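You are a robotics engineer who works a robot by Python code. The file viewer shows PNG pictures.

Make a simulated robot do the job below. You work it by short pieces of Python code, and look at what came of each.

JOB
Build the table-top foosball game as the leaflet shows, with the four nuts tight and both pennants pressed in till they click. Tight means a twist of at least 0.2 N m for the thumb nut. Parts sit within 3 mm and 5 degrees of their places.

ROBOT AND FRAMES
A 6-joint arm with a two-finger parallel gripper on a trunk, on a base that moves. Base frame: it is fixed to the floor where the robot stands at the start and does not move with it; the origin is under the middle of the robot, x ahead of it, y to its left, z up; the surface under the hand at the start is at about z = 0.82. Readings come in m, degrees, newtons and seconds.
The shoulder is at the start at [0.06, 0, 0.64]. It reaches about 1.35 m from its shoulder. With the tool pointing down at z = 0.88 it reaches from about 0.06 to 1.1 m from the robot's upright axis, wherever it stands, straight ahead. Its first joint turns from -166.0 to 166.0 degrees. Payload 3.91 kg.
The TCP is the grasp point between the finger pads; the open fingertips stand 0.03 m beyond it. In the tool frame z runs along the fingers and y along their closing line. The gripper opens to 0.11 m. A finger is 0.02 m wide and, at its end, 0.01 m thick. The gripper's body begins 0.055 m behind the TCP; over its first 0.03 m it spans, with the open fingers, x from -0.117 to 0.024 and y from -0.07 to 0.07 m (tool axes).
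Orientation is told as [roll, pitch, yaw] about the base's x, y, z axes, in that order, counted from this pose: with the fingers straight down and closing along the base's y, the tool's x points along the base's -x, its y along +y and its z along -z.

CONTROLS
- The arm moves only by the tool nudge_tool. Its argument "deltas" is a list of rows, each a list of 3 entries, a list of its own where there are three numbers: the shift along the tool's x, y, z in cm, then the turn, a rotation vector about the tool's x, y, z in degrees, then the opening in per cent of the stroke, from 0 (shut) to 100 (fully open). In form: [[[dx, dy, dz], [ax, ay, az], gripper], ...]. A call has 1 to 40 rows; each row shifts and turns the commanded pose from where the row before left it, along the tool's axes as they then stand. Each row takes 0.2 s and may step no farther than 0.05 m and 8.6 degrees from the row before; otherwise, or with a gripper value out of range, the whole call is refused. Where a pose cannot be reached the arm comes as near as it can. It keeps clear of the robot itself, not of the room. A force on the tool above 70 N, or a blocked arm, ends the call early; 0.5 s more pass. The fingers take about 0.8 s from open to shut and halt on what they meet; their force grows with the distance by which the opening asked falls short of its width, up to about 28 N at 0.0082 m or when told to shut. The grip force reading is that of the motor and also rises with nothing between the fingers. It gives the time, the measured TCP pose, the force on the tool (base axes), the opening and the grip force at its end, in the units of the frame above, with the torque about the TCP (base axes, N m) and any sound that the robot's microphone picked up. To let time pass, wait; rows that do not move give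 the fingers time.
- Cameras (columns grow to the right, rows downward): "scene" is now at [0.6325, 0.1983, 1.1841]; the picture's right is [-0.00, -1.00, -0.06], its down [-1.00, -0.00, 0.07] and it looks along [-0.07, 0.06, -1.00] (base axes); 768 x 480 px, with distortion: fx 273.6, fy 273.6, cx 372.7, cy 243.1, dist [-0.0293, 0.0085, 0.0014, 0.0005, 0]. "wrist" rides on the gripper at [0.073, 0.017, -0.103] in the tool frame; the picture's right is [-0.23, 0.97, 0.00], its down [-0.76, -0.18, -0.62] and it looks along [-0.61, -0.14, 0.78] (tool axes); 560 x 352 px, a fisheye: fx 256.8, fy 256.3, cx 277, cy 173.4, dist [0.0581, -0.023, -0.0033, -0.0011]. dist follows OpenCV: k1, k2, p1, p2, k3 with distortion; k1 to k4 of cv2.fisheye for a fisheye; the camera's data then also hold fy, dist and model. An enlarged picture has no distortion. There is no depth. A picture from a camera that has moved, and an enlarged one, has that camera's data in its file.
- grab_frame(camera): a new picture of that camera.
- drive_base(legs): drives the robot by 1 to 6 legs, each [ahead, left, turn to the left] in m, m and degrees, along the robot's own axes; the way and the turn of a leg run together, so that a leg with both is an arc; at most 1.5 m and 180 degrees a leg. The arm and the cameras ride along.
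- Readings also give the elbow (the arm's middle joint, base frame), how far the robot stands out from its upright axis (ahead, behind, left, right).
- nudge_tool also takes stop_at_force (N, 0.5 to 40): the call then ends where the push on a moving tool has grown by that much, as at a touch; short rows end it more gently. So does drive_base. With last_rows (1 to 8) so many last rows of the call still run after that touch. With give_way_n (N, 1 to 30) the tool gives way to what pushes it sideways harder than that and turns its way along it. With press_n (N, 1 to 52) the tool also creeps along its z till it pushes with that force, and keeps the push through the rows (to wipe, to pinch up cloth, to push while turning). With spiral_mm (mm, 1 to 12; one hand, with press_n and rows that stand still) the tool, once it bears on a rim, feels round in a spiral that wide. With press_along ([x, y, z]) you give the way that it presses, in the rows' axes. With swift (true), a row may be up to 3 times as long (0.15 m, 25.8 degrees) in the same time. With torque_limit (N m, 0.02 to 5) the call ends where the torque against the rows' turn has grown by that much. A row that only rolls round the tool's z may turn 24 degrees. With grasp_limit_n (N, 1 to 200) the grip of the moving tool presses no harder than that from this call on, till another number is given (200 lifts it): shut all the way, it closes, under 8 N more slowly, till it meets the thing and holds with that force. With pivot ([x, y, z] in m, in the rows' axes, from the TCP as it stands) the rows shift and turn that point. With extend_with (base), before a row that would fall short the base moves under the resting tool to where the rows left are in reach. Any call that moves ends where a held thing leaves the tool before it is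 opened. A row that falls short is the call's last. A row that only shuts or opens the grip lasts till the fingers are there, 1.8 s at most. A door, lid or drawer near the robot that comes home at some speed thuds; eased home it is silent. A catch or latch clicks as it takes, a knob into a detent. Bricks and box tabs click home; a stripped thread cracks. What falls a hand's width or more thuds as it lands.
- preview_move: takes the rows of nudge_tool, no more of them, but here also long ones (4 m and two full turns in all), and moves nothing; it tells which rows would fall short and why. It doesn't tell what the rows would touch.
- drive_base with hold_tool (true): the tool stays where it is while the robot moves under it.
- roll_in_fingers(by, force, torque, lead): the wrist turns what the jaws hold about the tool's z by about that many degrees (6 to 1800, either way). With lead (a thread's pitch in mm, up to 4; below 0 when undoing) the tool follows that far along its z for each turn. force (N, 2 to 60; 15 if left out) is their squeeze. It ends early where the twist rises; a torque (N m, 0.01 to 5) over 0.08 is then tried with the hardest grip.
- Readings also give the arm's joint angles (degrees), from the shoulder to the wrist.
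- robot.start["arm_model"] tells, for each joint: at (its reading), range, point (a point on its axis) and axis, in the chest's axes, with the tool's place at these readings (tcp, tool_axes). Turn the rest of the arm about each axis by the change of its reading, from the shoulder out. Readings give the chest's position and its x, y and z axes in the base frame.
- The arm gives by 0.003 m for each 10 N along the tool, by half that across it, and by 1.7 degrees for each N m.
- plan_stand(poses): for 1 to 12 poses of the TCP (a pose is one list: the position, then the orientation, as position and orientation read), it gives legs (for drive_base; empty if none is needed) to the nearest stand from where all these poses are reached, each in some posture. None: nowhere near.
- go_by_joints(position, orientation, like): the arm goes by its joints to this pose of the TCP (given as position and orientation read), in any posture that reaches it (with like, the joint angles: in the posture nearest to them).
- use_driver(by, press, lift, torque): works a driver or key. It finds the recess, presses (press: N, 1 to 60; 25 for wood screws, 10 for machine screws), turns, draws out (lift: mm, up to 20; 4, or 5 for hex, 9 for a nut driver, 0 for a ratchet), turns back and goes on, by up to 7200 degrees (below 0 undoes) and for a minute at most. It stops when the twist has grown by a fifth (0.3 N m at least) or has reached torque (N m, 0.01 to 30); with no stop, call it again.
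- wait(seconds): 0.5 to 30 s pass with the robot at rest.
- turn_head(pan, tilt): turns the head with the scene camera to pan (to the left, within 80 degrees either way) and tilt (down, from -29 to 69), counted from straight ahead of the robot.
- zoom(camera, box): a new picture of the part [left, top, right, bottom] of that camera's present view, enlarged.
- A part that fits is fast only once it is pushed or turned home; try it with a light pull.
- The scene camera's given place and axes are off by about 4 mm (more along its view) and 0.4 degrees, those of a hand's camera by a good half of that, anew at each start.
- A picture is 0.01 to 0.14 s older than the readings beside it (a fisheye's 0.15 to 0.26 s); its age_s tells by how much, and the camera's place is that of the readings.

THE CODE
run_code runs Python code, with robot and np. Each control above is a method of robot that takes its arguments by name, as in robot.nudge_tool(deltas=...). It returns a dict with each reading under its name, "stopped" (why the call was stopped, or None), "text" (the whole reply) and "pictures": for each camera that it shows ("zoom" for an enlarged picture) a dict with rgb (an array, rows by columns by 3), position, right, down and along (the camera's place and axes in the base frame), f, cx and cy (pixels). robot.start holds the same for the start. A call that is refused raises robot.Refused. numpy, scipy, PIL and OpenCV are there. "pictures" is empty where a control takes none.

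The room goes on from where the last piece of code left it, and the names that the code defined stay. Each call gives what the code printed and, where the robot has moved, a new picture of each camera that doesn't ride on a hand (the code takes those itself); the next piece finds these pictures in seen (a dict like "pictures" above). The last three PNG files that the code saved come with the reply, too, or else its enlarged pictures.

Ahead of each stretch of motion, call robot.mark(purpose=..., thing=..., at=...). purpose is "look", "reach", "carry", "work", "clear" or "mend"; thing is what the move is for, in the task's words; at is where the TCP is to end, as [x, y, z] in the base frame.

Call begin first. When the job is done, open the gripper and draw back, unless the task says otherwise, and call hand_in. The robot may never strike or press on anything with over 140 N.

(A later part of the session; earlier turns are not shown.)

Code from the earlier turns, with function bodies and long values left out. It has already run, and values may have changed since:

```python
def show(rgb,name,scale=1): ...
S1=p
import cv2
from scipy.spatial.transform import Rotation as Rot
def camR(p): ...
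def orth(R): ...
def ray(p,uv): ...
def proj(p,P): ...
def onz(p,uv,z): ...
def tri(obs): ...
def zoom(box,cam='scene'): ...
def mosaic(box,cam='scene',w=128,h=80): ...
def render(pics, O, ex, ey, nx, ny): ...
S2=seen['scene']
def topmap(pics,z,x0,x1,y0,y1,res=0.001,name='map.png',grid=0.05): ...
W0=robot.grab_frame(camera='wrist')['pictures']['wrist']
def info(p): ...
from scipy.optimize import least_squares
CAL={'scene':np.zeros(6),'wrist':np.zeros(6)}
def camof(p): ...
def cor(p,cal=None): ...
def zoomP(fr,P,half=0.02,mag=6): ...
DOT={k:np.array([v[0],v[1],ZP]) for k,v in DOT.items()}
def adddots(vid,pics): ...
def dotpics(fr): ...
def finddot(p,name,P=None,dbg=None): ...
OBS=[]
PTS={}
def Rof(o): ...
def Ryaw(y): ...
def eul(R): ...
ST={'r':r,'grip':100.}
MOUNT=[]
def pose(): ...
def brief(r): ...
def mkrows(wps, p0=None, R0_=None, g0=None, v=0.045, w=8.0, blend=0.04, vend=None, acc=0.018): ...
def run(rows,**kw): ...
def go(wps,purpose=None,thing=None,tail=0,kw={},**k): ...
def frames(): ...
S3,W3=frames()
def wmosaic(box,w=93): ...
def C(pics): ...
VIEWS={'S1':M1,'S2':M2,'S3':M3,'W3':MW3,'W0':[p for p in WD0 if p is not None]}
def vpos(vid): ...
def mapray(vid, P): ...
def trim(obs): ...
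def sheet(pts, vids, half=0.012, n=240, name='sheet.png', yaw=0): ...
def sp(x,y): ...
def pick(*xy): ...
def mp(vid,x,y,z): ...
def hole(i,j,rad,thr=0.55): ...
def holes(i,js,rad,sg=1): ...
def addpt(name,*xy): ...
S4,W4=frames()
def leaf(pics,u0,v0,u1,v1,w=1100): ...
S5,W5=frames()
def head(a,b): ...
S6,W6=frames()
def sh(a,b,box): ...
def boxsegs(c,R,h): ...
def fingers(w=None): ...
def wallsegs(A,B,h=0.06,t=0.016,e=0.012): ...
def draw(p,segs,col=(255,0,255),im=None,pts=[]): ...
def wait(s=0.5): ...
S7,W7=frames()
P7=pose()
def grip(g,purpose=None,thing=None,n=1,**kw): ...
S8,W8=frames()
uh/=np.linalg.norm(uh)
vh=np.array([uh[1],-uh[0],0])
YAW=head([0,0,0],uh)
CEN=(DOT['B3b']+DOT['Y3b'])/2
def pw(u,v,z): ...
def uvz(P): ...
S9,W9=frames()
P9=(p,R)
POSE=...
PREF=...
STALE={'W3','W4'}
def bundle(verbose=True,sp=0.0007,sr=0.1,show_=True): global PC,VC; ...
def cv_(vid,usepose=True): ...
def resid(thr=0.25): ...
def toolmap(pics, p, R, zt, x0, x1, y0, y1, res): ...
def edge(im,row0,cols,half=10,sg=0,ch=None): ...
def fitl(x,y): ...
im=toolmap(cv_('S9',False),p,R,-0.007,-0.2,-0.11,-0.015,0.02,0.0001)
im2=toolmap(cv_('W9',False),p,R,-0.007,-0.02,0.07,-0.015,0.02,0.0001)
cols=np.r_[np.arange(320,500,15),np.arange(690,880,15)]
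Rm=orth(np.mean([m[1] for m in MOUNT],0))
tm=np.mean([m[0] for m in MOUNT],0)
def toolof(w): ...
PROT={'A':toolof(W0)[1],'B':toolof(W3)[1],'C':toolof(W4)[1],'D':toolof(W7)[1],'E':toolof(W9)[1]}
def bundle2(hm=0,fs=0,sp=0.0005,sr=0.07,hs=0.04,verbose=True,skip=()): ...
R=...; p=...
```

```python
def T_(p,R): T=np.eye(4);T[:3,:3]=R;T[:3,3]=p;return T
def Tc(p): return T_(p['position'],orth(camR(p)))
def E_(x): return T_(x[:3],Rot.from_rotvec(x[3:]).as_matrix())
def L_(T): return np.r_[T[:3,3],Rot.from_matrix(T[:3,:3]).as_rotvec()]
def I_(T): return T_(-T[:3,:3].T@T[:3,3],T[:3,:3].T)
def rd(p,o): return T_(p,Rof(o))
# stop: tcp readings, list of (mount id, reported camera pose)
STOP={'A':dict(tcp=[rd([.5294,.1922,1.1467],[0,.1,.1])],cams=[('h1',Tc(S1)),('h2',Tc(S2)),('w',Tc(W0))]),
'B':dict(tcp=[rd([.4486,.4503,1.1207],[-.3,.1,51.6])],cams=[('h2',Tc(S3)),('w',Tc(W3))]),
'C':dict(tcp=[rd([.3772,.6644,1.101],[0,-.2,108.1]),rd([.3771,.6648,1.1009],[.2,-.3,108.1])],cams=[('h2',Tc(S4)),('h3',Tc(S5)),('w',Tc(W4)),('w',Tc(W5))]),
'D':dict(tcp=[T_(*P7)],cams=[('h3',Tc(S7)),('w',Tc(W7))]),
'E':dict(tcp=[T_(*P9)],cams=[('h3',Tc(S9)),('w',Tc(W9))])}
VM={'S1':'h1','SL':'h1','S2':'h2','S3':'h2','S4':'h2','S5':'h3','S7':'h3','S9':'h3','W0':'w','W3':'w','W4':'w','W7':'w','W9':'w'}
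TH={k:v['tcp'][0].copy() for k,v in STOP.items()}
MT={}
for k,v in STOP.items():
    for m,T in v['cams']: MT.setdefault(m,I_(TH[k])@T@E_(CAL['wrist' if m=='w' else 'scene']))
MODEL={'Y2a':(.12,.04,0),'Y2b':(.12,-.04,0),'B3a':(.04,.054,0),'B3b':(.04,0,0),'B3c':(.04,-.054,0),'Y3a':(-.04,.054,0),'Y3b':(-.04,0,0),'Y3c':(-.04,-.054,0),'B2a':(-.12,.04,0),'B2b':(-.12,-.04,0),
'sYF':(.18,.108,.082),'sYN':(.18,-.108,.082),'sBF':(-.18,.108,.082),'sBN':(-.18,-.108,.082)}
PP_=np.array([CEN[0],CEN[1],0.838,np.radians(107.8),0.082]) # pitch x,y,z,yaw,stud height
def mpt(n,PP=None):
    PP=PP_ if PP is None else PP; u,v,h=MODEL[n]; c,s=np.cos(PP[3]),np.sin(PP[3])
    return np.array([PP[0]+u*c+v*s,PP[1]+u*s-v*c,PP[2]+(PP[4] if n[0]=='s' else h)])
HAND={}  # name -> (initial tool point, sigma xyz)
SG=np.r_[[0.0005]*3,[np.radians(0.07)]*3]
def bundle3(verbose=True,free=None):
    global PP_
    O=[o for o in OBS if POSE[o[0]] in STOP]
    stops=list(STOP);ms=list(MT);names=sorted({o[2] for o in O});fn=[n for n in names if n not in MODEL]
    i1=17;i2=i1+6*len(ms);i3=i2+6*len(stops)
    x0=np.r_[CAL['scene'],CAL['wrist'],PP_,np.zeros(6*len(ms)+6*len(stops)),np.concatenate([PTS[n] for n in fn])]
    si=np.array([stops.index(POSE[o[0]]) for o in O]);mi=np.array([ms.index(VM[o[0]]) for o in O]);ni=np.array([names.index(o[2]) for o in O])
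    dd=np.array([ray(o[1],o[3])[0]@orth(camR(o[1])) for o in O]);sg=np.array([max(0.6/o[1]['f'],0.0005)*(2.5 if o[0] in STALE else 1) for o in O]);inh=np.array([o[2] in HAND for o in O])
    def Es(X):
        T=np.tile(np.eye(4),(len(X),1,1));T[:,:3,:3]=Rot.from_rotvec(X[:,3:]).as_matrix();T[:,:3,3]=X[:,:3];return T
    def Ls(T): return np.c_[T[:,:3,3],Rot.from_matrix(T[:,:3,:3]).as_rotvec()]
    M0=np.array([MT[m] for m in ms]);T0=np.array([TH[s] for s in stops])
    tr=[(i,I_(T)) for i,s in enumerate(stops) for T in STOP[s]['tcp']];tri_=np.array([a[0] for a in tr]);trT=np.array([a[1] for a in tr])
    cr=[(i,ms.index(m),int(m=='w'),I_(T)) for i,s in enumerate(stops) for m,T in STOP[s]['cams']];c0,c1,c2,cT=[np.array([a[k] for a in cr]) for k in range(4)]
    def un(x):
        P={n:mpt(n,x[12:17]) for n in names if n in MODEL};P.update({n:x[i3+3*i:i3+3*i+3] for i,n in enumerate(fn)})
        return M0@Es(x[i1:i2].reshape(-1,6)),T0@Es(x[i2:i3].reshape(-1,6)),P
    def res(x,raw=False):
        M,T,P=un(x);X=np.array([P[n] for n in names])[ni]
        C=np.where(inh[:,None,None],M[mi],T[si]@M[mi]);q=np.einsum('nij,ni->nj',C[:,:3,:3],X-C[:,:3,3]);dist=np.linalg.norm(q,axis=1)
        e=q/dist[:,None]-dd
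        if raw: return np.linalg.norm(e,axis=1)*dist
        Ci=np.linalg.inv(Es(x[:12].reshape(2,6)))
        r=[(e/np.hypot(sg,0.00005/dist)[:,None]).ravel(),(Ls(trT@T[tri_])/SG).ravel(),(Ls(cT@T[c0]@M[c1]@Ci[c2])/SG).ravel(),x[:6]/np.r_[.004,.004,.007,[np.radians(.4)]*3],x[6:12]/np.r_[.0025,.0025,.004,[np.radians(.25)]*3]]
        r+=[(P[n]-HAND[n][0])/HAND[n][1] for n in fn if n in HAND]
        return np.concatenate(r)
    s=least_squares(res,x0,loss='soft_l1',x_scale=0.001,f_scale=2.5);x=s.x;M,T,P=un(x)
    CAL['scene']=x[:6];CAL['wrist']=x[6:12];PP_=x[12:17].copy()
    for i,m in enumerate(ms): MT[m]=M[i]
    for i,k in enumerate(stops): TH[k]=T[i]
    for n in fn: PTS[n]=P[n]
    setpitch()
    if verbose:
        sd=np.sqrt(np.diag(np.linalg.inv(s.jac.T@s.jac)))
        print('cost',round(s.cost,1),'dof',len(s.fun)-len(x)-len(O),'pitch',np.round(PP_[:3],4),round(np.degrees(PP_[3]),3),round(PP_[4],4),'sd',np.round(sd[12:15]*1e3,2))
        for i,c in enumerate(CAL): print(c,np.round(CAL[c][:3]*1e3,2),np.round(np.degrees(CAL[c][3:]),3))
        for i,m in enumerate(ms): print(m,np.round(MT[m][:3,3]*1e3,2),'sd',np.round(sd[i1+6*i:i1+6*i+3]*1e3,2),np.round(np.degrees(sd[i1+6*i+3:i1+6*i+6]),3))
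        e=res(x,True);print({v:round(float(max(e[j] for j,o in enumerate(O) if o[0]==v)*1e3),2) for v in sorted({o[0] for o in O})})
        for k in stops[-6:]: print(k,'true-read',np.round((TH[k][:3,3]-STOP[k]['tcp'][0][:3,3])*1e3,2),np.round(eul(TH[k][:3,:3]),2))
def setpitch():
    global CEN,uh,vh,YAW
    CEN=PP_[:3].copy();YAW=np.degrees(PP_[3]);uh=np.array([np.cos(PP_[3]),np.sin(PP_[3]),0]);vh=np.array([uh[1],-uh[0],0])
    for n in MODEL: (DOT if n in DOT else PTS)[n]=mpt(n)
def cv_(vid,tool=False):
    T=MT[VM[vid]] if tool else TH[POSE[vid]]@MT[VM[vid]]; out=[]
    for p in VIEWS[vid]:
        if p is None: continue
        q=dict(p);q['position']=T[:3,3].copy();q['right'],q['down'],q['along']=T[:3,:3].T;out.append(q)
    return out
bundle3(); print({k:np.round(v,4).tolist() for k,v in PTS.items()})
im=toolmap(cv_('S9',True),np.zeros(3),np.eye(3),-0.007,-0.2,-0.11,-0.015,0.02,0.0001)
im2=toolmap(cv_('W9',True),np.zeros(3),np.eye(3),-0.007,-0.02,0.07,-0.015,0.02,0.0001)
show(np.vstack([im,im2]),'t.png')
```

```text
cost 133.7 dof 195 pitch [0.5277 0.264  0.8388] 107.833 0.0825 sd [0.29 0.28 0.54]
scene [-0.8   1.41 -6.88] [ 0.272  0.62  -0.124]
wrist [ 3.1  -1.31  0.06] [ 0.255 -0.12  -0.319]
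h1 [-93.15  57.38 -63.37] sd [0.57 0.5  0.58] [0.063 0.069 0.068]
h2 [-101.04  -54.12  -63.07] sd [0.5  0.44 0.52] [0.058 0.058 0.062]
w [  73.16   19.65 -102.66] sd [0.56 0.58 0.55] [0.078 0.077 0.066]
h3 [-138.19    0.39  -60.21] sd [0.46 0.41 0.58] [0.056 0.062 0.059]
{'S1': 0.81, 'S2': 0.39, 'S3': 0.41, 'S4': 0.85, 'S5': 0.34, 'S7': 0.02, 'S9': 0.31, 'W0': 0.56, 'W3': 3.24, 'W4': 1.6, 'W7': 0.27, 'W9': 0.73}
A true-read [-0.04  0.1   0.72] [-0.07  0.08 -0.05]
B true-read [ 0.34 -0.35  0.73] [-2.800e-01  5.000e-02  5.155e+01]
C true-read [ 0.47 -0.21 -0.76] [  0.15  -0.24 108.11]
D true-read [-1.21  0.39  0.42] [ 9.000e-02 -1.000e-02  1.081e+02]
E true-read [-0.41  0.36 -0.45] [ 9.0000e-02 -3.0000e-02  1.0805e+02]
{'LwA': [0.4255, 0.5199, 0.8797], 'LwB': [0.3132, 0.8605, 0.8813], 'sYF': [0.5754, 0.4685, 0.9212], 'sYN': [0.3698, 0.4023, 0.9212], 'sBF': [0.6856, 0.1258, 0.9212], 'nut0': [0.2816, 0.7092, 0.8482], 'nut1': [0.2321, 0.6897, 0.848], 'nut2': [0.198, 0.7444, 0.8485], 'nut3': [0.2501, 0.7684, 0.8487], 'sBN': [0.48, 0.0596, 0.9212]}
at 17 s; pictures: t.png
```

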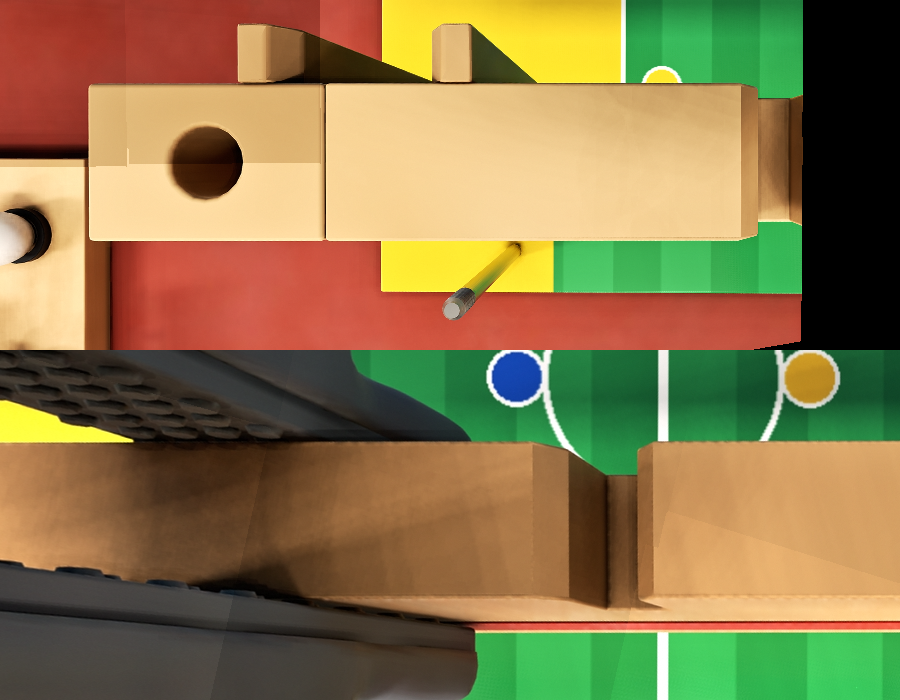

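```python
def pnp1(vid,names=None):
    O=[o for o in OBS if o[0]==vid and (o[2] in MODEL)]
    T0=TH[POSE[vid]]@MT[VM[vid]];X=np.array([mpt(o[2]) for o in O]);dd=np.array([ray(o[1],o[3])[0]@orth(camR(o[1])) for o in O])
    def f(x,raw=False):
        T=T0@E_(x);q=(X-T[:3,3])@T[:3,:3];d=np.linalg.norm(q,axis=1);e=q/d[:,None]-dd
        return (e*d[:,None]) if raw else np.r_[e.ravel()/0.0003,x/np.r_[[.01]*3,[.02]*3]]
    s=least_squares(f,np.zeros(6),x_scale=1e-3)
    print(vid,np.round(s.x[:3]*1e3,2),np.round(np.degrees(s.x[3:]),3),{o[2]:round(float(np.linalg.norm(e)*1e3),2) for o,e in zip(O,f(s.x,True))})
    print('    before',{o[2]:np.round(e[:2]*1e3,1).tolist() for o,e in zip(O,f(np.zeros(6),True))})
for v in['S1','S2','S3','S9','W0','W3','W9']: pnp1(v)
```

```text
S1 [-0.17 -0.29  0.08] [-0.039  0.025  0.019] {'Y2a': 0.07, 'Y2b': 0.12, 'B3a': 0.1, 'B3b': 0.01, 'B3c': 0.11, 'Y3a': 0.07, 'Y3b': 0.05, 'Y3c': 0.08, 'B2a': 0.04, 'sYF': 0.07, 'sYN': 0.1}
    before {'Y2a': [0.0, 0.0], 'Y2b': [0.1, 0.0], 'B3a': [-0.0, 0.1], 'B3b': [-0.0, 0.0], 'B3c': [0.0, -0.1], 'Y3a': [-0.0, 0.1], 'Y3b': [-0.0, 0.0], 'Y3c': [0.0, -0.1], 'B2a': [-0.0, -0.1], 'sYF': [-0.1, -0.1], 'sYN': [-0.2, 0.0]}
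S2 [-0.24  0.7   0.13] [ 0.066 -0.041  0.072] {'Y3b': 0.04, 'Y3c': 0.06, 'B2a': 0.04, 'B2b': 0.03, 'sBF': 0.01}
    before {'Y3b': [-0.2, -0.0], 'Y3c': [-0.2, -0.2], 'B2a': [-0.3, 0.1], 'B2b': [-0.3, -0.0], 'sBF': [-0.3, 0.2]}
S3 [-0.19  0.14 -0.32] [0.021 0.073 0.048] {'Y2a': 0.02, 'Y2b': 0.06, 'B3a': 0.14, 'B3b': 0.01, 'B3c': 0.12, 'Y3a': 0.12, 'Y3b': 0.04, 'Y3c': 0.11, 'B2a': 0.08, 'B2b': 0.08, 'sYF': 0.07, 'sBF': 0.11}
    before {'Y2a': [0.1, -0.1], 'Y2b': [0.0, -0.1], 'B3a': [0.0, 0.1], 'B3b': [0.0, -0.1], 'B3c': [0.1, -0.1], 'Y3a': [0.1, 0.1], 'Y3b': [0.1, -0.1], 'Y3c': [0.1, -0.1], 'B2a': [0.1, -0.0], 'B2b': [0.1, -0.1], 'sYF': [0.0, -0.1], 'sBF': [0.3, 0.2]}
S9 [ 1.21 -0.06 -0.67] [-0.036 -0.335 -0.024] {'Y2a': 0.09, 'sYN': 0.02, 'sYF': 0.06}
    before {'Y2a': [0.0, 0.1], 'sYN': [0.1, 0.1], 'sYF': [0.0, -0.1]}
W0 [-2.71  0.67 -0.24] [0.055 0.248 0.176] {'Y2a': 0.02, 'B3a': 0.05, 'B3b': 0.04, 'Y3a': 0.08, 'Y3b': 0.05, 'Y3c': 0.06, 'B2a': 0.03, 'B2b': 0.05}
    before {'Y2a': [0.2, 0.1], 'B3a': [-0.1, 0.1], 'B3b': [-0.2, 0.0], 'Y3a': [-0.4, 0.2], 'Y3b': [-0.4, 0.1], 'Y3c': [-0.5, 0.1], 'B2a': [-0.5, 0.1], 'B2b': [-0.6, 0.0]}
W3 [-2.42  0.32 -0.8 ] [0.115 0.355 0.259] {'Y2a': 0.13, 'Y2b': 0.12, 'B3a': 0.14, 'B3b': 0.03, 'Y3a': 0.09, 'Y3b': 0.1, 'B2a': 0.09, 'sYF': 0.12, 'sBF': 0.12}
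    before {'Y2a': [0.4, -1.0], 'Y2b': [0.4, -0.8], 'B3a': [0.7, -1.2], 'B3b': [0.6, -1.0], 'Y3a': [0.9, -1.3], 'Y3b': [0.9, -1.0], 'B2a': [1.2, -1.3], 'sYF': [-0.0, -0.6], 'sBF': [1.0, -1.6]}
W9 [-3.13  0.09 -1.54] [-0.095  0.644  0.256] {'Y2a': 0.16, 'B3a': 0.11, 'B3b': 0.11, 'Y3a': 0.03, 'Y3b': 0.06, 'B2a': 0.03}
    before {'Y2a': [0.6, 0.3], 'B3a': [0.2, 0.0], 'B3b': [0.1, 0.1], 'Y3a': [0.2, -0.1], 'Y3b': [-0.0, -0.0], 'B2a': [-0.0, -0.0]}
at 17 s; pictures: none, as the robot has not moved
```

```python
def addobs(vid,name,P):
    best=None
    for p,q in zip([p for p in VIEWS[vid] if p is not None],cv_(vid,name in HAND)):
        uv=proj(q,P)[0];h,w=p['rgb'].shape[:2];m=min(uv[0],uv[1],w-uv[0],h-uv[1]);sc=min(m,40)*p['f']
        if best is None or sc>best[0]: best=(sc,p,uv)
    OBS[:]=[o for o in OBS if not(o[0]==vid and o[2]==name)]
    OBS.append((vid,best[1],name,best[2]))
keep=[o for o in OBS if o[0]=='W7']; OBS[:]=[o for o in OBS if o[0]!='W7']
bundle3()
for o in keep:
    q=dict(o[1]);T=TH['D']@MT['w'];q['position']=T[:3,3];q['right'],q['down'],q['along']=T[:3,:3].T
    print(o[2],onz(q,o[3],PTS[o[2]][2])-PTS[o[2]],info(o[1]),o[3])
im=toolmap(cv_('S9',True),np.zeros(3),np.eye(3),-0.007,-0.2,-0.11,-0.015,0.02,0.0001)
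im2=toolmap(cv_('W9',True),np.zeros(3),np.eye(3),-0.007,-0.02,0.07,-0.015,0.02,0.0001)
show(np.vstack([im,im2]),'t.png')
sheet([PTS['nut0'],PTS['nut1'],[0.3075,0.648,0.8465],[0.2575,0.632,0.87]],['S1','W3','W4','S5','W7','S9'],n=200,half=0.02)
```

```text
cost 129.1 dof 191 pitch [0.5276 0.264  0.8387] 107.825 0.0825 sd [0.3  0.28 0.54]
scene [-0.8   1.48 -6.88] [ 0.266  0.618 -0.119]
wrist [ 3.39 -1.65  0.09] [ 0.225 -0.161 -0.343]
h1 [-93.16  57.39 -63.28] sd [0.57 0.5  0.58] [0.063 0.069 0.069]
h2 [-100.97  -54.12  -62.98] sd [0.5  0.44 0.52] [0.059 0.059 0.063]
w [  73.34   19.99 -102.41] sd [0.61 0.7  0.57] [0.096 0.085 0.07 ]
h3 [-138.11    0.4   -60.24] sd [0.47 0.41 0.58] [0.056 0.062 0.061]
{'S1': 0.72, 'S2': 0.38, 'S3': 0.45, 'S4': 0.77, 'S5': 0.29, 'S7': 0.02, 'S9': 0.18, 'W0': 0.59, 'W3': 3.34, 'W4': 1.47, 'W9': 0.72}
A true-read [-0.06  0.1   0.81] [-0.06  0.09 -0.06]
B true-read [ 0.31 -0.32  0.83] [-2.700e-01  4.000e-02  5.155e+01]
C true-read [ 0.5  -0.26 -0.69] [  0.15  -0.24 108.12]
D true-read [-1.25  0.46  0.15] [ 7.000e-02 -1.000e-02  1.081e+02]
E true-read [-0.42  0.44 -0.41] [ 9.0000e-02 -3.0000e-02  1.0805e+02]
nut0 [[ 0.00014483 -0.00056365  0.        ]] {'position': array([0.3765, 0.6177, 0.9754]), 'right': array([-9.963e-01, -8.600e-02, -7.000e-04]), 'down': array([-0.0677,  0.7793,  0.6231]), 'along': array([-0.053 ,  0.6208, -0.7822]), 'f': 1247.0, 'cx': -301.9, 'cy': 103.8, 'age_s': 0.17, 'rgb': (560, 560, 3)} [341.73911311 110.81923796]
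nut1 [[ 0.0013452  -0.00042074  0.        ]] {'position': array([0.3765, 0.6177, 0.9754]), 'right': array([-9.963e-01, -8.600e-02, -7.000e-04]), 'down': array([-0.0677,  0.7793,  0.6231]), 'along': array([-0.053 ,  0.6208, -0.7822]), 'f': 798.4, 'cx': -476.6, 'cy': 492.3, 'age_s': 0.17, 'rgb': (560, 560, 3)} [225.50074935 435.52669575]
at 17 s; pictures: t.png, sheet.png
```

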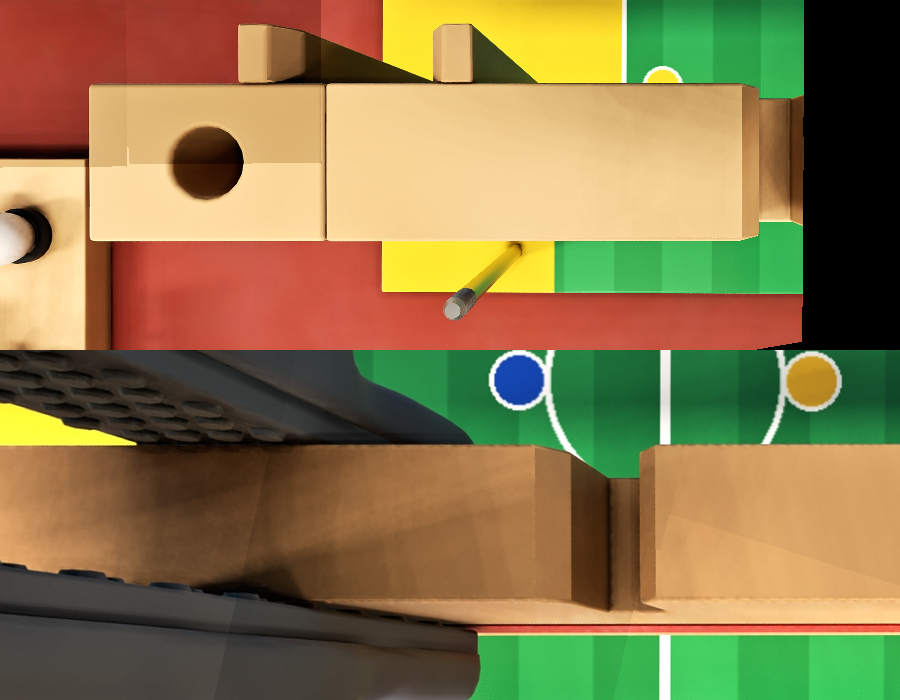

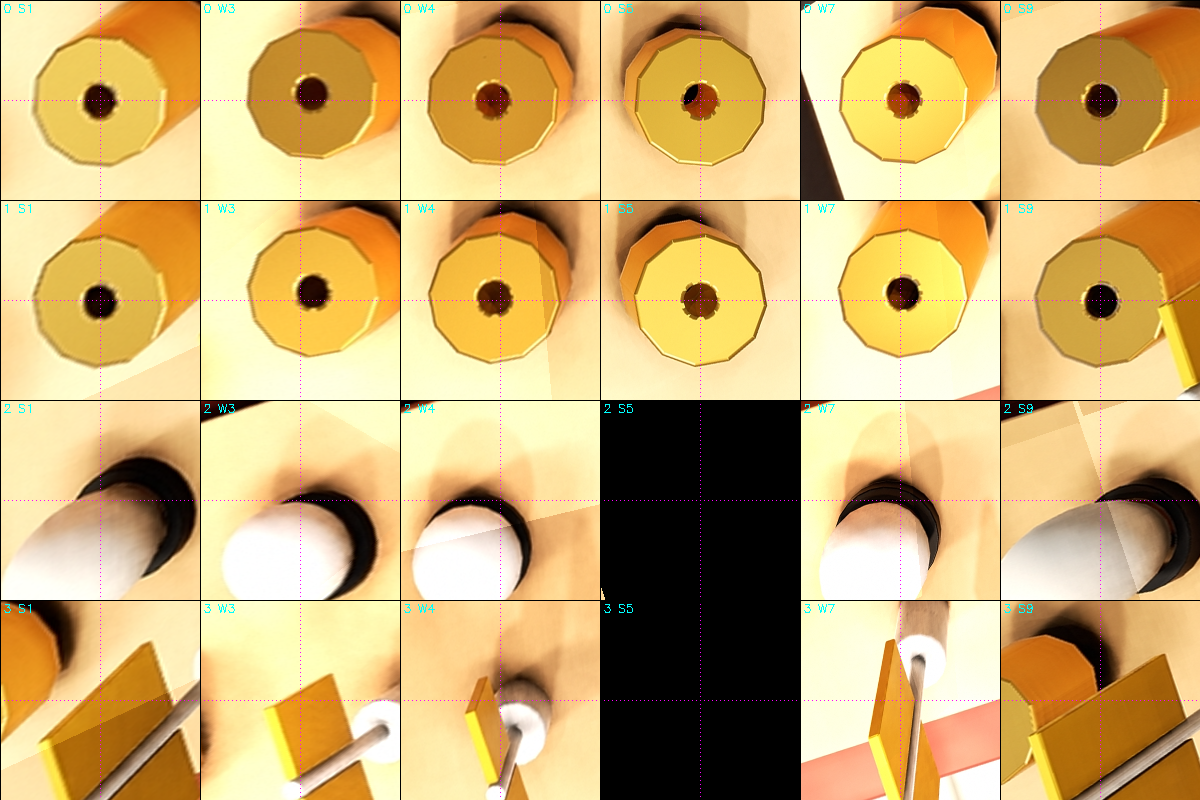

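```python
OBS+=keep
for v,k in(('W3','B'),('W4','C')):
    POSE[v]=k+'s'; STOP[k+'s']=dict(tcp=[],cams=[]); TH[k+'s']=TH[k].copy()
STALE=set()
# in-hand points
def addhand(vid,name,P,prior,sig):
    HAND[name]=(np.array(prior,float),np.array(sig,float)); PTS.setdefault(name,np.array(prior,float)); addobs(vid,name,np.array(P,float))
addhand('S9','hHole',[-0.2+207e-4,-0.015+162.3e-4,-0.007],[-0.18,0,-0.0072],[0.002,0.0003,0.001])
addhand('S9','hNot',[-0.2+742e-4,-0.015+162e-4,-0.007],[-0.126,0,-0.0072],[0.002,0.0002,0.001])
addhand('W9','hNot2',[-0.02+654e-4,-0.015+(521.5-350)*1e-4,-0.007],[0.046,0,-0.0072],[0.002,0.00015,0.001])
bundle3(); print({k:np.round(PTS[k]*1e3,2).tolist() for k in HAND})
for k in 'BC': print(np.round(L_(I_(TH[k])@TH[k+'s'])*[1e3,1e3,1e3,57.3,57.3,57.3],2))
im=toolmap(cv_('S9',True),np.zeros(3),np.eye(3),-0.007,-0.2,-0.11,-0.015,0.02,0.0001)
im2=toolmap(cv_('W9',True),np.zeros(3),np.eye(3),-0.007,-0.02,0.07,-0.015,0.02,0.0001)
show(np.vstack([im,im2]),'t.png')
```

```text
cost 93.0 dof 189 pitch [0.5283 0.2639 0.8392] 107.815 0.0824 sd [0.27 0.28 0.58]
scene [-0.13  0.93 -7.24] [ 0.247  0.581 -0.098]
wrist [ 2.41 -0.69 -0.34] [ 0.184 -0.083 -0.384]
h1 [-93.67  56.55 -63.77] sd [0.57 0.48 0.54] [0.061 0.069 0.063]
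h2 [-101.23  -55.17  -63.3 ] sd [0.43 0.43 0.52] [0.057 0.057 0.057]
w [  73.12   18.46 -103.42] sd [0.37 0.57 0.57] [0.078 0.074 0.063]
h3 [-138.61   -0.84  -61.26] sd [0.18 0.39 0.59] [0.055 0.061 0.05 ]
{'S1': 0.45, 'S2': 0.24, 'S3': 0.2, 'S4': 0.92, 'S5': 0.31, 'S7': 0.02, 'S9': 0.23, 'W0': 0.44, 'W3': 0.4, 'W4': 0.03, 'W7': 0.27, 'W9': 0.63}
B true-read [ 0.12 -0.01  0.91] [-0.33  0.06 51.6 ]
C true-read [ 0.05  0.04 -0.62] [  0.15  -0.27 108.11]
D true-read [-1.66  0.06  0.13] [ 8.0000e-02 -0.0000e+00  1.0809e+02]
E true-read [-0.76 -0.48 -0.85] [ 1.2000e-01 -1.0000e-02  1.0801e+02]
Traceback (most recent call last):
  File "code37", line 11, in <module>
    bundle3(); print({k:np.round(PTS[k]*1e3,2).tolist() for k in HAND})
    ~~~~~~~^^
  File "code34", line 64, in bundle3
    for k in stops[-6:]: print(k,'true-read',np.round((TH[k][:3,3]-STOP[k]['tcp'][0][:3,3])*1e3,2),np.round(eul(TH[k][:3,:3]),2))
                                                                   ~~~~~~~~~~~~~~^^^
IndexError: list index out of range
at 17 s; pictures: none, as the robot has not moved
```

```python
for k in('Bs','Cs'): STOP[k]['tcp']=[]
import inspect
def rep():
    for k in STOP:
        if STOP[k]['tcp']: print('  ',k,np.round((TH[k][:3,3]-STOP[k]['tcp'][0][:3,3])*1e3,2),np.round(np.degrees(Rot.from_matrix(TH[k][:3,:3]@STOP[k]['tcp'][0][:3,:3].T).as_rotvec()),2))
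def b3():
    try: bundle3()
    except IndexError: pass
    rep()
def resid(thr=0.25):
    for v,p,n,uv in OBS:
        T=MT[VM[v]] if n in HAND else TH[POSE[v]]@MT[VM[v]]
        P=DOT.get(n,PTS.get(n)); q=(P-T[:3,3])@T[:3,:3]; d=ray(p,uv)[0]@orth(camR(p)); e=d*(q@d)-q
        if np.linalg.norm(e)*1e3>thr: print(v,n,np.round(e*1e3,2),'f',p['f'],'uv',np.round(uv),'d',np.round(d,2))
resid(0.2)
SG=np.r_[[0.001]*3,[np.radians(0.3)]*3]
b3(); resid(0.15)
```

```text
S2 B2a [0.15 0.04 0.15] f 1573.7 uv [678. 261.] d [-0.7   0.01  0.72]
W0 Y2a [-0.34 -0.27  0.01] f 924.1 uv [236. 242.] d [ 0.43 -0.51  0.75]
W0 Y3a [ 0.34 -0.08 -0.08] f 1038.8 uv [ 34. 488.] d [ 0.15 -0.36  0.92]
W0 Y3b [0.2  0.06 0.01] f 1345.8 uv [449.  81.] d [ 0.09 -0.46  0.88]
W0 B2a [0.37 0.13 0.05] f 1345.8 uv [280. 349.] d [-0.03 -0.31  0.95]
W0 B2b [0.32 0.24 0.16] f 1188.5 uv [ 77. 347.] d [-0.13 -0.44  0.89]
S2 sBF [0.19 0.01 0.15] f 1571.7 uv [293. 101.] d [-0.61 -0.26  0.75]
S3 sBF [-0.12 -0.15  0.08] f 1628.9 uv [573. 403.] d [0.17 0.36 0.92]
W3 sBF [ 0.03 -0.19 -0.05] f 530.1 uv [238. 180.] d [-0.79 -0.28  0.54]
S1 LwB [ 0.09 -0.41  0.15] f 1611.9 uv [176. 100.] d [-0.35  0.26  0.9 ]
W3 LwB [-0.22 -0.16  0.2 ] f 926.4 uv [466. 431.] d [ 0.7  -0.06  0.71]
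S4 LwB [-0.45 -0.24 -0.77] f 1580.6 uv [123. 327.] d [-0.73 -0.39  0.55]
S5 LwB [ 0.3   0.08 -0.01] f 1636.2 uv [259. 294.] d [-0.01  0.15  0.99]
S1 nut1 [-0.17  0.28 -0.16] f 1611.9 uv [506. 400.] d [-0.16  0.42  0.89]
W3 nut1 [ 0.14 -0.25 -0.28] f 707.6 uv [338. 373.] d [ 0.65 -0.38  0.66]
W9 Y2a [-0.56 -0.25 -0.13] f 1410.9 uv [310. 126.] d [-0.23  0.02  0.97]
W9 Y3a [-0.18  0.13 -0.04] f 1058.1 uv [406.  42.] d [-0.43 -0.38  0.82]
S9 sYN [-0.16 -0.16 -0.03] f 1630.6 uv [251. 374.] d [-0.28  0.08  0.96]
S9 nut0 [0.06 0.15 0.12] f 1555.1 uv [574. 215.] d [-0.08 -0.61  0.79]
W7 nut1 [-0.2  -0.02  0.18] f 798.4 uv [226. 436.] d [ 0.66 -0.05  0.75]
cost 44.9 dof 189 pitch [0.528  0.2638 0.8399] 107.787 0.0823 sd [0.53 0.52 0.86]
scene [-0.1   0.85 -7.6 ] [ 0.146  0.459 -0.078]
wrist [ 2.31 -0.04 -1.26] [ 0.221 -0.048 -0.253]
h1 [-93.66  56.27 -64.24] sd [0.88 0.9  0.89] [0.157 0.175 0.139]
h2 [-101.5   -55.35  -63.07] sd [0.69 0.8  0.89] [0.152 0.155 0.138]
w [  73.22   18.21 -104.63] sd [0.45 0.83 0.88] [0.154 0.137 0.133]
h3 [-138.24   -1.    -61.98] sd [0.24 0.63 1.  ] [0.158 0.166 0.109]
{'S1': 0.52, 'S2': 0.26, 'S3': 0.16, 'S4': 0.43, 'S5': 0.24, 'S7': 0.01, 'S9': 0.17, 'W0': 0.4, 'W3': 0.29, 'W4': 0.04, 'W7': 0.19, 'W9': 0.61}
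B true-read [-0.13  0.05  1.06] [-5.100e-01 -2.000e-02  5.161e+01]
C true-read [-0.18  0.01 -0.91] [  0.19  -0.21 107.95]
D true-read [-1.6  -0.09  0.28] [2.3000e-01 2.0000e-02 1.0815e+02]
E true-read [-0.92 -0.28 -1.03] [  0.13  -0.12 107.92]
   A [0.25 0.8  0.76] [-0.16 -0.03 -0.2 ]
   B [-0.13  0.05  1.06] [-0.04 -0.24  0.01]
   C [-0.18  0.01 -0.91] [-0.05  0.18 -0.15]
   D [-1.6  -0.09  0.28] [-0.15  0.09  0.15]
   E [-0.92 -0.28 -1.03] [ 0.1   0.06 -0.08]
S2 B2a [0.13 0.06 0.12] f 1573.7 uv [678. 261.] d [-0.7   0.01  0.72]
W0 Y2a [-0.26 -0.3  -0.06] f 924.1 uv [236. 242.] d [ 0.43 -0.51  0.75]
W0 B3a [-0.   -0.17 -0.08] f 1236.2 uv [493. 222.] d [ 0.3  -0.43  0.85]
W0 B3b [ 0.03 -0.13 -0.09] f 1038.8 uv [182. 219.] d [ 0.25 -0.53  0.81]
W0 Y3a [ 0.29 -0.04 -0.06] f 1038.8 uv [ 34. 488.] d [ 0.15 -0.36  0.92]
W0 B2a [0.23 0.2  0.07] f 1345.8 uv [280. 349.] d [-0.03 -0.31  0.95]
W0 B2b [0.12 0.26 0.14] f 1188.5 uv [ 77. 347.] d [-0.13 -0.44  0.89]
W3 sYF [-0.17 -0.   -0.03] f 1355.4 uv [451. 401.] d [-0.18 -0.12  0.98]
S1 sYN [ 0.15  0.1  -0.08] f 1596.9 uv [440. 114.] d [0.16 0.47 0.87]
S2 sBF [0.18 0.07 0.17] f 1571.7 uv [293. 101.] d [-0.61 -0.26  0.75]
S3 sBF [-0.07 -0.13  0.06] f 1628.9 uv [573. 403.] d [0.17 0.36 0.92]
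S1 LwB [ 0.01 -0.5   0.15] f 1611.9 uv [176. 100.] d [-0.35  0.26  0.9 ]
W3 LwB [-0.16 -0.17  0.14] f 926.4 uv [466. 431.] d [ 0.7  -0.06  0.71]
S4 LwB [-0.23 -0.08 -0.36] f 1580.6 uv [123. 327.] d [-0.73 -0.39  0.55]
S5 LwB [ 0.23  0.03 -0.  ] f 1636.2 uv [259. 294.] d [-0.01  0.15  0.99]
S1 nut0 [-0.09 -0.14  0.03] f 1611.9 uv [469. 262.] d [-0.18  0.35  0.92]
S1 nut1 [-0.08  0.15 -0.09] f 1611.9 uv [506. 400.] d [-0.16  0.42  0.89]
W3 nut1 [ 0.08 -0.2  -0.19] f 707.6 uv [338. 373.] d [ 0.65 -0.38  0.66]
W9 Y2a [-0.57 -0.2  -0.13] f 1410.9 uv [310. 126.] d [-0.23  0.02  0.97]
S9 nut0 [0.04 0.12 0.1 ] f 1555.1 uv [574. 215.] d [-0.08 -0.61  0.79]
S9 nut1 [-0.14 -0.06 -0.08] f 1555.1 uv [320. 221.] d [-0.2  -0.6   0.78]
W7 nut1 [-0.14 -0.03  0.12] f 798.4 uv [226. 436.] d [ 0.66 -0.05  0.75]
at 17 s; pictures: none, as the robot has not moved
```

```python
from scipy.ndimage import map_coordinates as mc
def circfit(th,r,c0=None,minfrac=0.45,tol=None):
    X=np.c_[r*np.cos(th),r*np.sin(th)];ok=np.isfinite(r);X=X[ok]
    if len(X)<minfrac*len(th): return None
    rng=np.random.default_rng(0);best=None
    for _ in range(150):
        a=X[rng.choice(len(X),3,replace=False)]
        try: s=np.linalg.solve(np.c_[2*a,np.ones(3)],(a**2).sum(1))
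        except: continue
        rr=np.sqrt(max(s[2]+s[0]**2+s[1]**2,0))
        if c0 and abs(rr/c0-1)>0.12: continue
        m=np.abs(np.linalg.norm(X-s[:2],axis=1)-rr)<tol
        if best is None or m.sum()>best.sum(): best=m
    if best is None or best.sum()<minfrac*len(th): return None
    for _ in range(2):
        a=X[best];s=np.linalg.lstsq(np.c_[2*a,np.ones(len(a))],(a**2).sum(1),rcond=None)[0];rr=np.sqrt(s[2]+s[0]**2+s[1]**2)
        e=np.linalg.norm(X-s[:2],axis=1)-rr;best=np.abs(e)<tol
    return s[:2],rr,best.mean()*len(X)/len(th),e[best].std()
def polar(pics,P,r0,r1,nr=60,nt=90,ax=None):
    ex,ey=(np.array([1.,0,0]),np.array([0,1.,0])) if ax is None else ax
    best=None
    for q in pics:
        uv=proj(q,[P+r1*(a*ex+b*ey) for a,b in((1,0),(-1,0),(0,1),(0,-1))]);h,w=q['rgb'].shape[:2]
        m=min(uv.min(),(w-uv[:,0]).min(),(h-uv[:,1]).min());sc=min(m,3)*1e5+q['f']
        if best is None or sc>best[0]: best=(sc,q,m)
    if best is None or best[2]<-15: return None
    q=best[1];th=np.arange(nt)*2*np.pi/nt;rr=np.linspace(r0,r1,nr)
    X=P+(rr[None,:,None]*(np.cos(th)[:,None,None]*ex+np.sin(th)[:,None,None]*ey));uv=proj(q,X.reshape(-1,3)).astype(np.float32).reshape(nt,nr,2)
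    return th,rr,cv2.remap(q['rgb'].astype(np.float32),uv[...,0],uv[...,1],cv2.INTER_CUBIC),ex,ey
def peak(D,rr,thr):
    k=np.clip(D.argmax(1),1,D.shape[1]-2);i=np.arange(len(D));a,b,c=D[i,k-1],D[i,k],D[i,k+1];den=a-2*b+c
    r=np.interp(k+np.where(den<0,0.5*(a-c)/np.minimum(den,-1e-9),0),np.arange(len(rr)),rr)
    return np.where((b>thr)&(k>1)&(k<D.shape[1]-2),r,np.nan)
from scipy.ndimage import gaussian_filter1d as g1
def dotfit(pics,P):
    P=np.array(P,float)
    for it,(r0,r1) in enumerate([(0.003,0.011),(0.005,0.009)]):
        o=polar(pics,P,r0,r1)
        if o is None: return None
        th,rr,im,ex,ey=o; wv=im.min(2); D=g1(wv,0.0004/(rr[1]-rr[0]),axis=1);D=D-np.median(D,axis=1,keepdims=True)
        f=circfit(th,peak(D,rr,8),0.0069,0.5,0.00025 if it==0 else 0.00018)
        if f is None: return None
        P=P+f[0][0]*ex+f[0][1]*ey
    return P,f[1],f[2],f[3]
def edgefit(pics,P,rad,sg=0,win=0.0015,minfrac=0.4,ax=None,tol=0.00012):
    P=np.array(P,float)
    for it,wn in enumerate([win,min(0.0005,win)]):
        o=polar(pics,P,max(rad-wn,0.0002),rad+wn,ax=ax)
        if o is None: return None
        th,rr,im,ex,ey=o; G=g1(im,0.00008/(rr[1]-rr[0]),axis=1,order=1)*0.0001/(rr[1]-rr[0])
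        D=np.linalg.norm(G,axis=2) if sg==0 else sg*G.sum(2)
        f=circfit(th,peak(D,rr,1.5),rad,minfrac,tol)
        if f is None: return None
        P=P+f[0][0]*ex+f[0][1]*ey; rad=f[1]
    return P,f[1],f[2],f[3]
def redots(vid,pics=None):
    OBS[:]=[o for o in OBS if not(o[0]==vid and o[2] in DOT)]; out={}
    cs_=cv_(vid)
    for n in DOT:
        f=dotfit(cs_,DOT[n])
        if f is not None and f[2]>0.6: addobs(vid,n,f[0]); out[n]=(round(f[1]*1e3,2),round(f[2],2))
    return out
for v in['S1','S2','S3','S9','W0','W3','W9']: print(v,redots(v))
for k in('Bs','Cs'): STOP[k]['tcp']=[]
SG=np.r_[[0.0006]*3,[np.radians(0.1)]*3]
b3(); resid(0.2)
```

```text
S1 {'Y2a': (np.float64(7.56), np.float64(1.0)), 'Y2b': (np.float64(7.56), np.float64(1.0)), 'B3a': (np.float64(7.52), np.float64(1.0)), 'B3b': (np.float64(7.52), np.float64(0.83)), 'B3c': (np.float64(7.52), np.float64(1.0)), 'Y3a': (np.float64(7.54), np.float64(1.0)), 'Y3b': (np.float64(7.53), np.float64(0.83)), 'Y3c': (np.float64(7.55), np.float64(1.0)), 'B2a': (np.float64(7.49), np.float64(1.0))}
S2 {'Y3c': (np.float64(7.54), np.float64(1.0)), 'B2a': (np.float64(7.49), np.float64(1.0)), 'B2b': (np.float64(7.49), np.float64(1.0))}
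S3 {'Y2a': (np.float64(7.53), np.float64(1.0)), 'Y2b': (np.float64(7.53), np.float64(1.0)), 'B3a': (np.float64(7.51), np.float64(1.0)), 'B3b': (np.float64(7.52), np.float64(0.83)), 'B3c': (np.float64(7.51), np.float64(1.0)), 'Y3a': (np.float64(7.56), np.float64(1.0)), 'Y3b': (np.float64(7.55), np.float64(0.83)), 'Y3c': (np.float64(7.56), np.float64(1.0)), 'B2a': (np.float64(7.5), np.float64(1.0)), 'B2b': (np.float64(7.51), np.float64(1.0))}
S9 {'Y2a': (np.float64(7.52), np.float64(1.0))}
W0 {'Y2a': (np.float64(7.51), np.float64(1.0)), 'B3a': (np.float64(7.5), np.float64(1.0)), 'B3b': (np.float64(7.5), np.float64(0.83)), 'B3c': (np.float64(7.51), np.float64(1.0)), 'Y3a': (np.float64(7.55), np.float64(1.0)), 'Y3b': (np.float64(7.56), np.float64(0.82)), 'Y3c': (np.float64(7.56), np.float64(1.0)), 'B2a': (np.float64(7.51), np.float64(1.0)), 'B2b': (np.float64(7.52), np.float64(1.0))}
W3 {'Y2a': (np.float64(7.56), np.float64(1.0)), 'Y2b': (np.float64(7.56), np.float64(1.0)), 'B3a': (np.float64(7.53), np.float64(1.0)), 'B3b': (np.float64(7.53), np.float64(0.83)), 'B3c': (np.float64(7.51), np.float64(0.99)), 'Y3a': (np.float64(7.58), np.float64(1.0)), 'Y3b': (np.float64(7.58), np.float64(0.81)), 'Y3c': (np.float64(7.57), np.float64(1.0)), 'B2a': (np.float64(7.5), np.float64(1.0)), 'B2b': (np.float64(7.49), np.float64(1.0))}
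W9 {'Y2a': (np.float64(7.53), np.float64(0.69)), 'B3a': (np.float64(7.52), np.float64(1.0)), 'B3b': (np.float64(7.52), np.float64(0.86)), 'Y3a': (np.float64(7.55), np.float64(1.0)), 'Y3b': (np.float64(7.55), np.float64(0.82)), 'B2a': (np.float64(7.51), np.float64(1.0))}
cost 71.2 dof 195 pitch [0.5282 0.2639 0.8394] 107.808 0.0824 sd [0.32 0.33 0.64]
scene [-0.18  0.9  -7.37] [ 0.236  0.574 -0.098]
wrist [ 2.38 -0.46 -0.57] [ 0.199 -0.095 -0.351]
h1 [-93.7   56.49 -63.86] sd [0.63 0.57 0.61] [0.076 0.084 0.075]
h2 [-101.28  -55.19  -63.21] sd [0.48 0.51 0.59] [0.073 0.071 0.071]
w [  73.1    18.4  -103.76] sd [0.36 0.61 0.63] [0.085 0.079 0.073]
h3 [-138.51   -0.86  -61.52] sd [0.18 0.44 0.68] [0.07  0.077 0.06 ]
{'S1': 0.49, 'S2': 0.25, 'S3': 0.18, 'S4': 0.73, 'S5': 0.3, 'S7': 0.01, 'S9': 0.2, 'W0': 0.46, 'W3': 0.42, 'W4': 0.03, 'W7': 0.27, 'W9': 0.23}
B true-read [0.06 0.06 0.99] [-0.36  0.06 51.61]
C true-read [ 0.02  0.03 -0.7 ] [  0.15  -0.26 108.1 ]
D true-read [-1.64 -0.01  0.19] [ 9.000e-02 -0.000e+00  1.081e+02]
E true-read [-0.78 -0.4  -0.98] [ 1.2000e-01 -3.0000e-02  1.0799e+02]
   A [0.12 0.78 0.69] [-0.04 -0.01 -0.14]
   B [0.06 0.06 0.99] [-0.   -0.08  0.01]
   C [ 0.02  0.03 -0.7 ] [ 0.01  0.16 -0.  ]
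   D [-1.64 -0.01  0.19] [-0.09 -0.04  0.1 ]
   E [-0.78 -0.4  -0.98] [ 0.02  0.03 -0.01]
S2 sBF [0.18 0.05 0.16] f 1571.7 uv [293. 101.] d [-0.61 -0.26  0.75]
S1 LwB [ 0.01 -0.47  0.14] f 1611.9 uv [176. 100.] d [-0.35  0.26  0.9 ]
W3 LwB [-0.23 -0.12  0.22] f 926.4 uv [466. 431.] d [ 0.7  -0.06  0.71]
S4 LwB [-0.36 -0.19 -0.61] f 1580.6 uv [123. 327.] d [-0.73 -0.39  0.55]
S5 LwB [ 0.3   0.06 -0.01] f 1636.2 uv [259. 294.] d [-0.01  0.15  0.99]
S1 nut1 [-0.12  0.28 -0.15] f 1611.9 uv [506. 400.] d [-0.16  0.42  0.89]
W3 nut1 [ 0.12 -0.29 -0.29] f 707.6 uv [338. 373.] d [ 0.65 -0.38  0.66]
W7 nut1 [-0.2  -0.01  0.18] f 798.4 uv [226. 436.] d [ 0.66 -0.05  0.75]
S2 B2a [0.15 0.04 0.14] f 1573.7 uv [678. 260.] d [-0.7   0.01  0.72]
W0 Y2a [-0.36 -0.28  0.01] f 1038.8 uv [457. 195.] d [ 0.43 -0.51  0.75]
W0 Y3a [ 0.27 -0.02 -0.05] f 1236.2 uv [253. 361.] d [ 0.15 -0.36  0.92]
W0 Y3b [0.22 0.04 0.  ] f 1345.8 uv [450.  81.] d [ 0.09 -0.46  0.88]
W0 B2a [0.31 0.14 0.05] f 1345.8 uv [280. 349.] d [-0.03 -0.31  0.95]
W0 B2b [0.22 0.23 0.15] f 1345.8 uv [129. 107.] d [-0.13 -0.44  0.89]
W3 B3c [-0.04 -0.15 -0.14] f 781.4 uv [540. 143.] d [-0.33 -0.61  0.72]
W9 Y2a [-0.19 -0.12 -0.04] f 1410.9 uv [312. 127.] d [-0.23  0.02  0.97]
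W9 B3a [-0.21 -0.01 -0.08] f 1388.4 uv [115. 324.] d [-0.35 -0.16  0.92]
at 17 s; pictures: none, as the robot has not moved
```

```python
NS=[10]; HEAD=['h3']
def stop(dots=True,extra=[],verbose=True):
    # register the present rest pose, locate it on the pitch dots
    NS[0]+=1;n=NS[0];k='P%d'%n;s,w=frames();h=HEAD[0]
    STOP[k]=dict(tcp=[T_(*pose())],cams=[(h,Tc(s)),('w',Tc(w))])
    sv,wv='S%d'%n,'W%d'%n;POSE[sv]=POSE[wv]=k;VM[sv]=h;VM[wv]='w';VIEWS[sv]=[s];VIEWS[wv]=[w]
    T0=T_(*pose());est=[T0,Tc(w)@E_(CAL['wrist'])@I_(MT['w'])]
    if h in MT: est.append(Tc(s)@E_(CAL['scene'])@I_(MT[h]))
    TH[k]=T0@E_(np.mean([L_(I_(T0)@T) for T in est],0)); STOP[k]['mean']=TH[k].copy()
    if h not in MT: MT[h]=I_(TH[k])@Tc(s)@E_(CAL['scene'])
    ST['k']=k;ST['s']=sv;ST['w']=wv;ST['T']=TH[k]
    if dots:
        for v in(sv,wv):
            for nme in DOT: zoomat(v,DOT[nme])
            cs_=cv_(v)[1:]
            for nme in DOT:
                f=dotfit(cs_,DOT[nme]) if cs_ else None
                if f is not None and f[2]>0.7: addobs(v,nme,f[0])
        solve(k,verbose)
    return sv,wv
def zoomat(vid,P,mag=6,tool=False):
    fr=VIEWS[vid][0];q=cv_(vid,tool)[0];cam=camof(fr);uv=proj(q,P)[0]
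    W,H=(768,480) if cam=='scene' else (560,352)
    if not(0<=uv[0]<W and 0<=uv[1]<H) or (np.array(P)-q['position'])@q['along']<0: return None
    w=W/mag;h=(H/mag if cam=='scene' else W/mag)
    x0=np.clip(uv[0]-w/2,0,W-w);y0=np.clip(uv[1]-h/2,0,H-h)
    z=zoom([x0,y0,x0+w,y0+h],cam);VIEWS[vid].append(z);return z
def solve(k=None,verbose=True,prior=0.4):
    k=k or ST['k'];O=[o for o in OBS if POSE[o[0]]==k and o[2] not in HAND];T0=STOP[k]['mean']
    if O:
        X=np.array([DOT.get(o[2],PTS.get(o[2])) for o in O]);dd=np.array([ray(o[1],o[3])[0]@orth(camR(o[1])) for o in O]);M=np.array([MT[VM[o[0]]] for o in O])
        def f(x,raw=False):
            C=T0@E_(x)@M;q=np.einsum('nij,ni->nj',C[:,:3,:3],X-C[:,:3,3]);d=np.linalg.norm(q,axis=1);e=(q/d[:,None]-dd)*d[:,None]
            return np.linalg.norm(e,axis=1) if raw else np.r_[e.ravel()/0.00012,x/np.r_[[0.0012]*3,[np.radians(.08)]*2,np.radians(.2)]]
        s=least_squares(f,np.zeros(6),x_scale=1e-3,loss='soft_l1',f_scale=2);TH[k]=T0@E_(s.x)
        if verbose: print(k,'located on',[(o[0][0]+':'+o[2],round(float(e*1e3),2)) for o,e in zip(O,f(s.x,True))])
    if k==ST['k']: ST['T']=TH[k]
    if verbose: print('   true-mean',np.round((TH[k]-T0)[:3,3]*1e3,2),'eul mean',np.round(eul(T0[:3,:3]),2),'true',np.round(eul(TH[k][:3,:3]),2),'uvz',uvz(TH[k][:3,3]))
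def ap(T,P): return T[:3,:3]@np.array(P,float)+T[:3,3]
def gof(wps,purpose=None,thing=None,**k):
    # move relative to the best estimate of the true pose
    T=ST['T']; r=go(wps,purpose,thing,p0=T[:3,3],R0_=T[:3,:3],**k)
    last=mkrows(wps,p0=T[:3,3],R0_=T[:3,:3])[1]
    ST['T']=T_(*pose()) if r['stopped'] else T_(last[0],last[1]); return r
ST['T']=TH['E']
print({k:np.round(PTS[k]*1e3,2).tolist() for k in HAND})
Rt=Ryaw(YAW-0.05); tgt=PTS['sYN']-Rt@PTS['hHole']; tgt[2]=PTS['sYN'][2]+0.005+0.0528
print(tgt,uvz(tgt))
r=gof([(tgt,Rt,0)],'carry','side wall',tail=2,acc=0.008)
sv,wv=stop()
T=ST['T'];print('hole',uvz(ap(T,PTS['hHole'])),'other',uvz(ap(T,PTS['hHole']+[0.36,0.0003,0])))
show(VIEWS[wv][0]['rgb'],'w.png',2)
```

```text
{'hHole': [-180.43, 0.07, -7.3], 'hNot': [-125.93, -0.02, -7.2], 'hNot2': [44.37, 0.16, -5.93]}
[0.42546955 0.23041875 0.97959191] [-4.000e-04 -1.081e-01  9.796e-01]
t 19.6 p [0.4257, 0.2308, 0.9818] o [-0.3, 0.0, 108.1] F [0.3, 0.5, -1.8] T [-0.03, 0.01, 0.01] w 0.0158 gf 27.8 stop: None
   ['mean force: [-0.01, -0.06, -2.08]']
   rows 7 err mm [0.2 0.4 2.2] deg [ 0.09 -0.29  0.34] j [-32.3, -16.0, 0.0, 114.5, -0.2, 81.0, -75.7]
P11 located on [('S:Y2a', 1.66), ('S:Y2b', 1.57), ('W:Y2a', 0.09), ('W:B3a', 0.07), ('W:B3b', 0.08), ('W:Y3a', 0.28), ('W:Y3b', 0.21), ('W:Y3c', 0.18), ('W:B2a', 0.37)]
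   true-mean [ 0.82 -1.64 -1.3 ] eul mean [-3.2000e-01  8.0000e-02  1.0805e+02] true [ -0.33   0.12 107.98] uvz [-0.0025 -0.1078  0.9801]
hole [ 0.178  -0.1084  0.987 ] other [-0.182  -0.1076  0.9878]
at 20 s; pictures: scene, w.png
```

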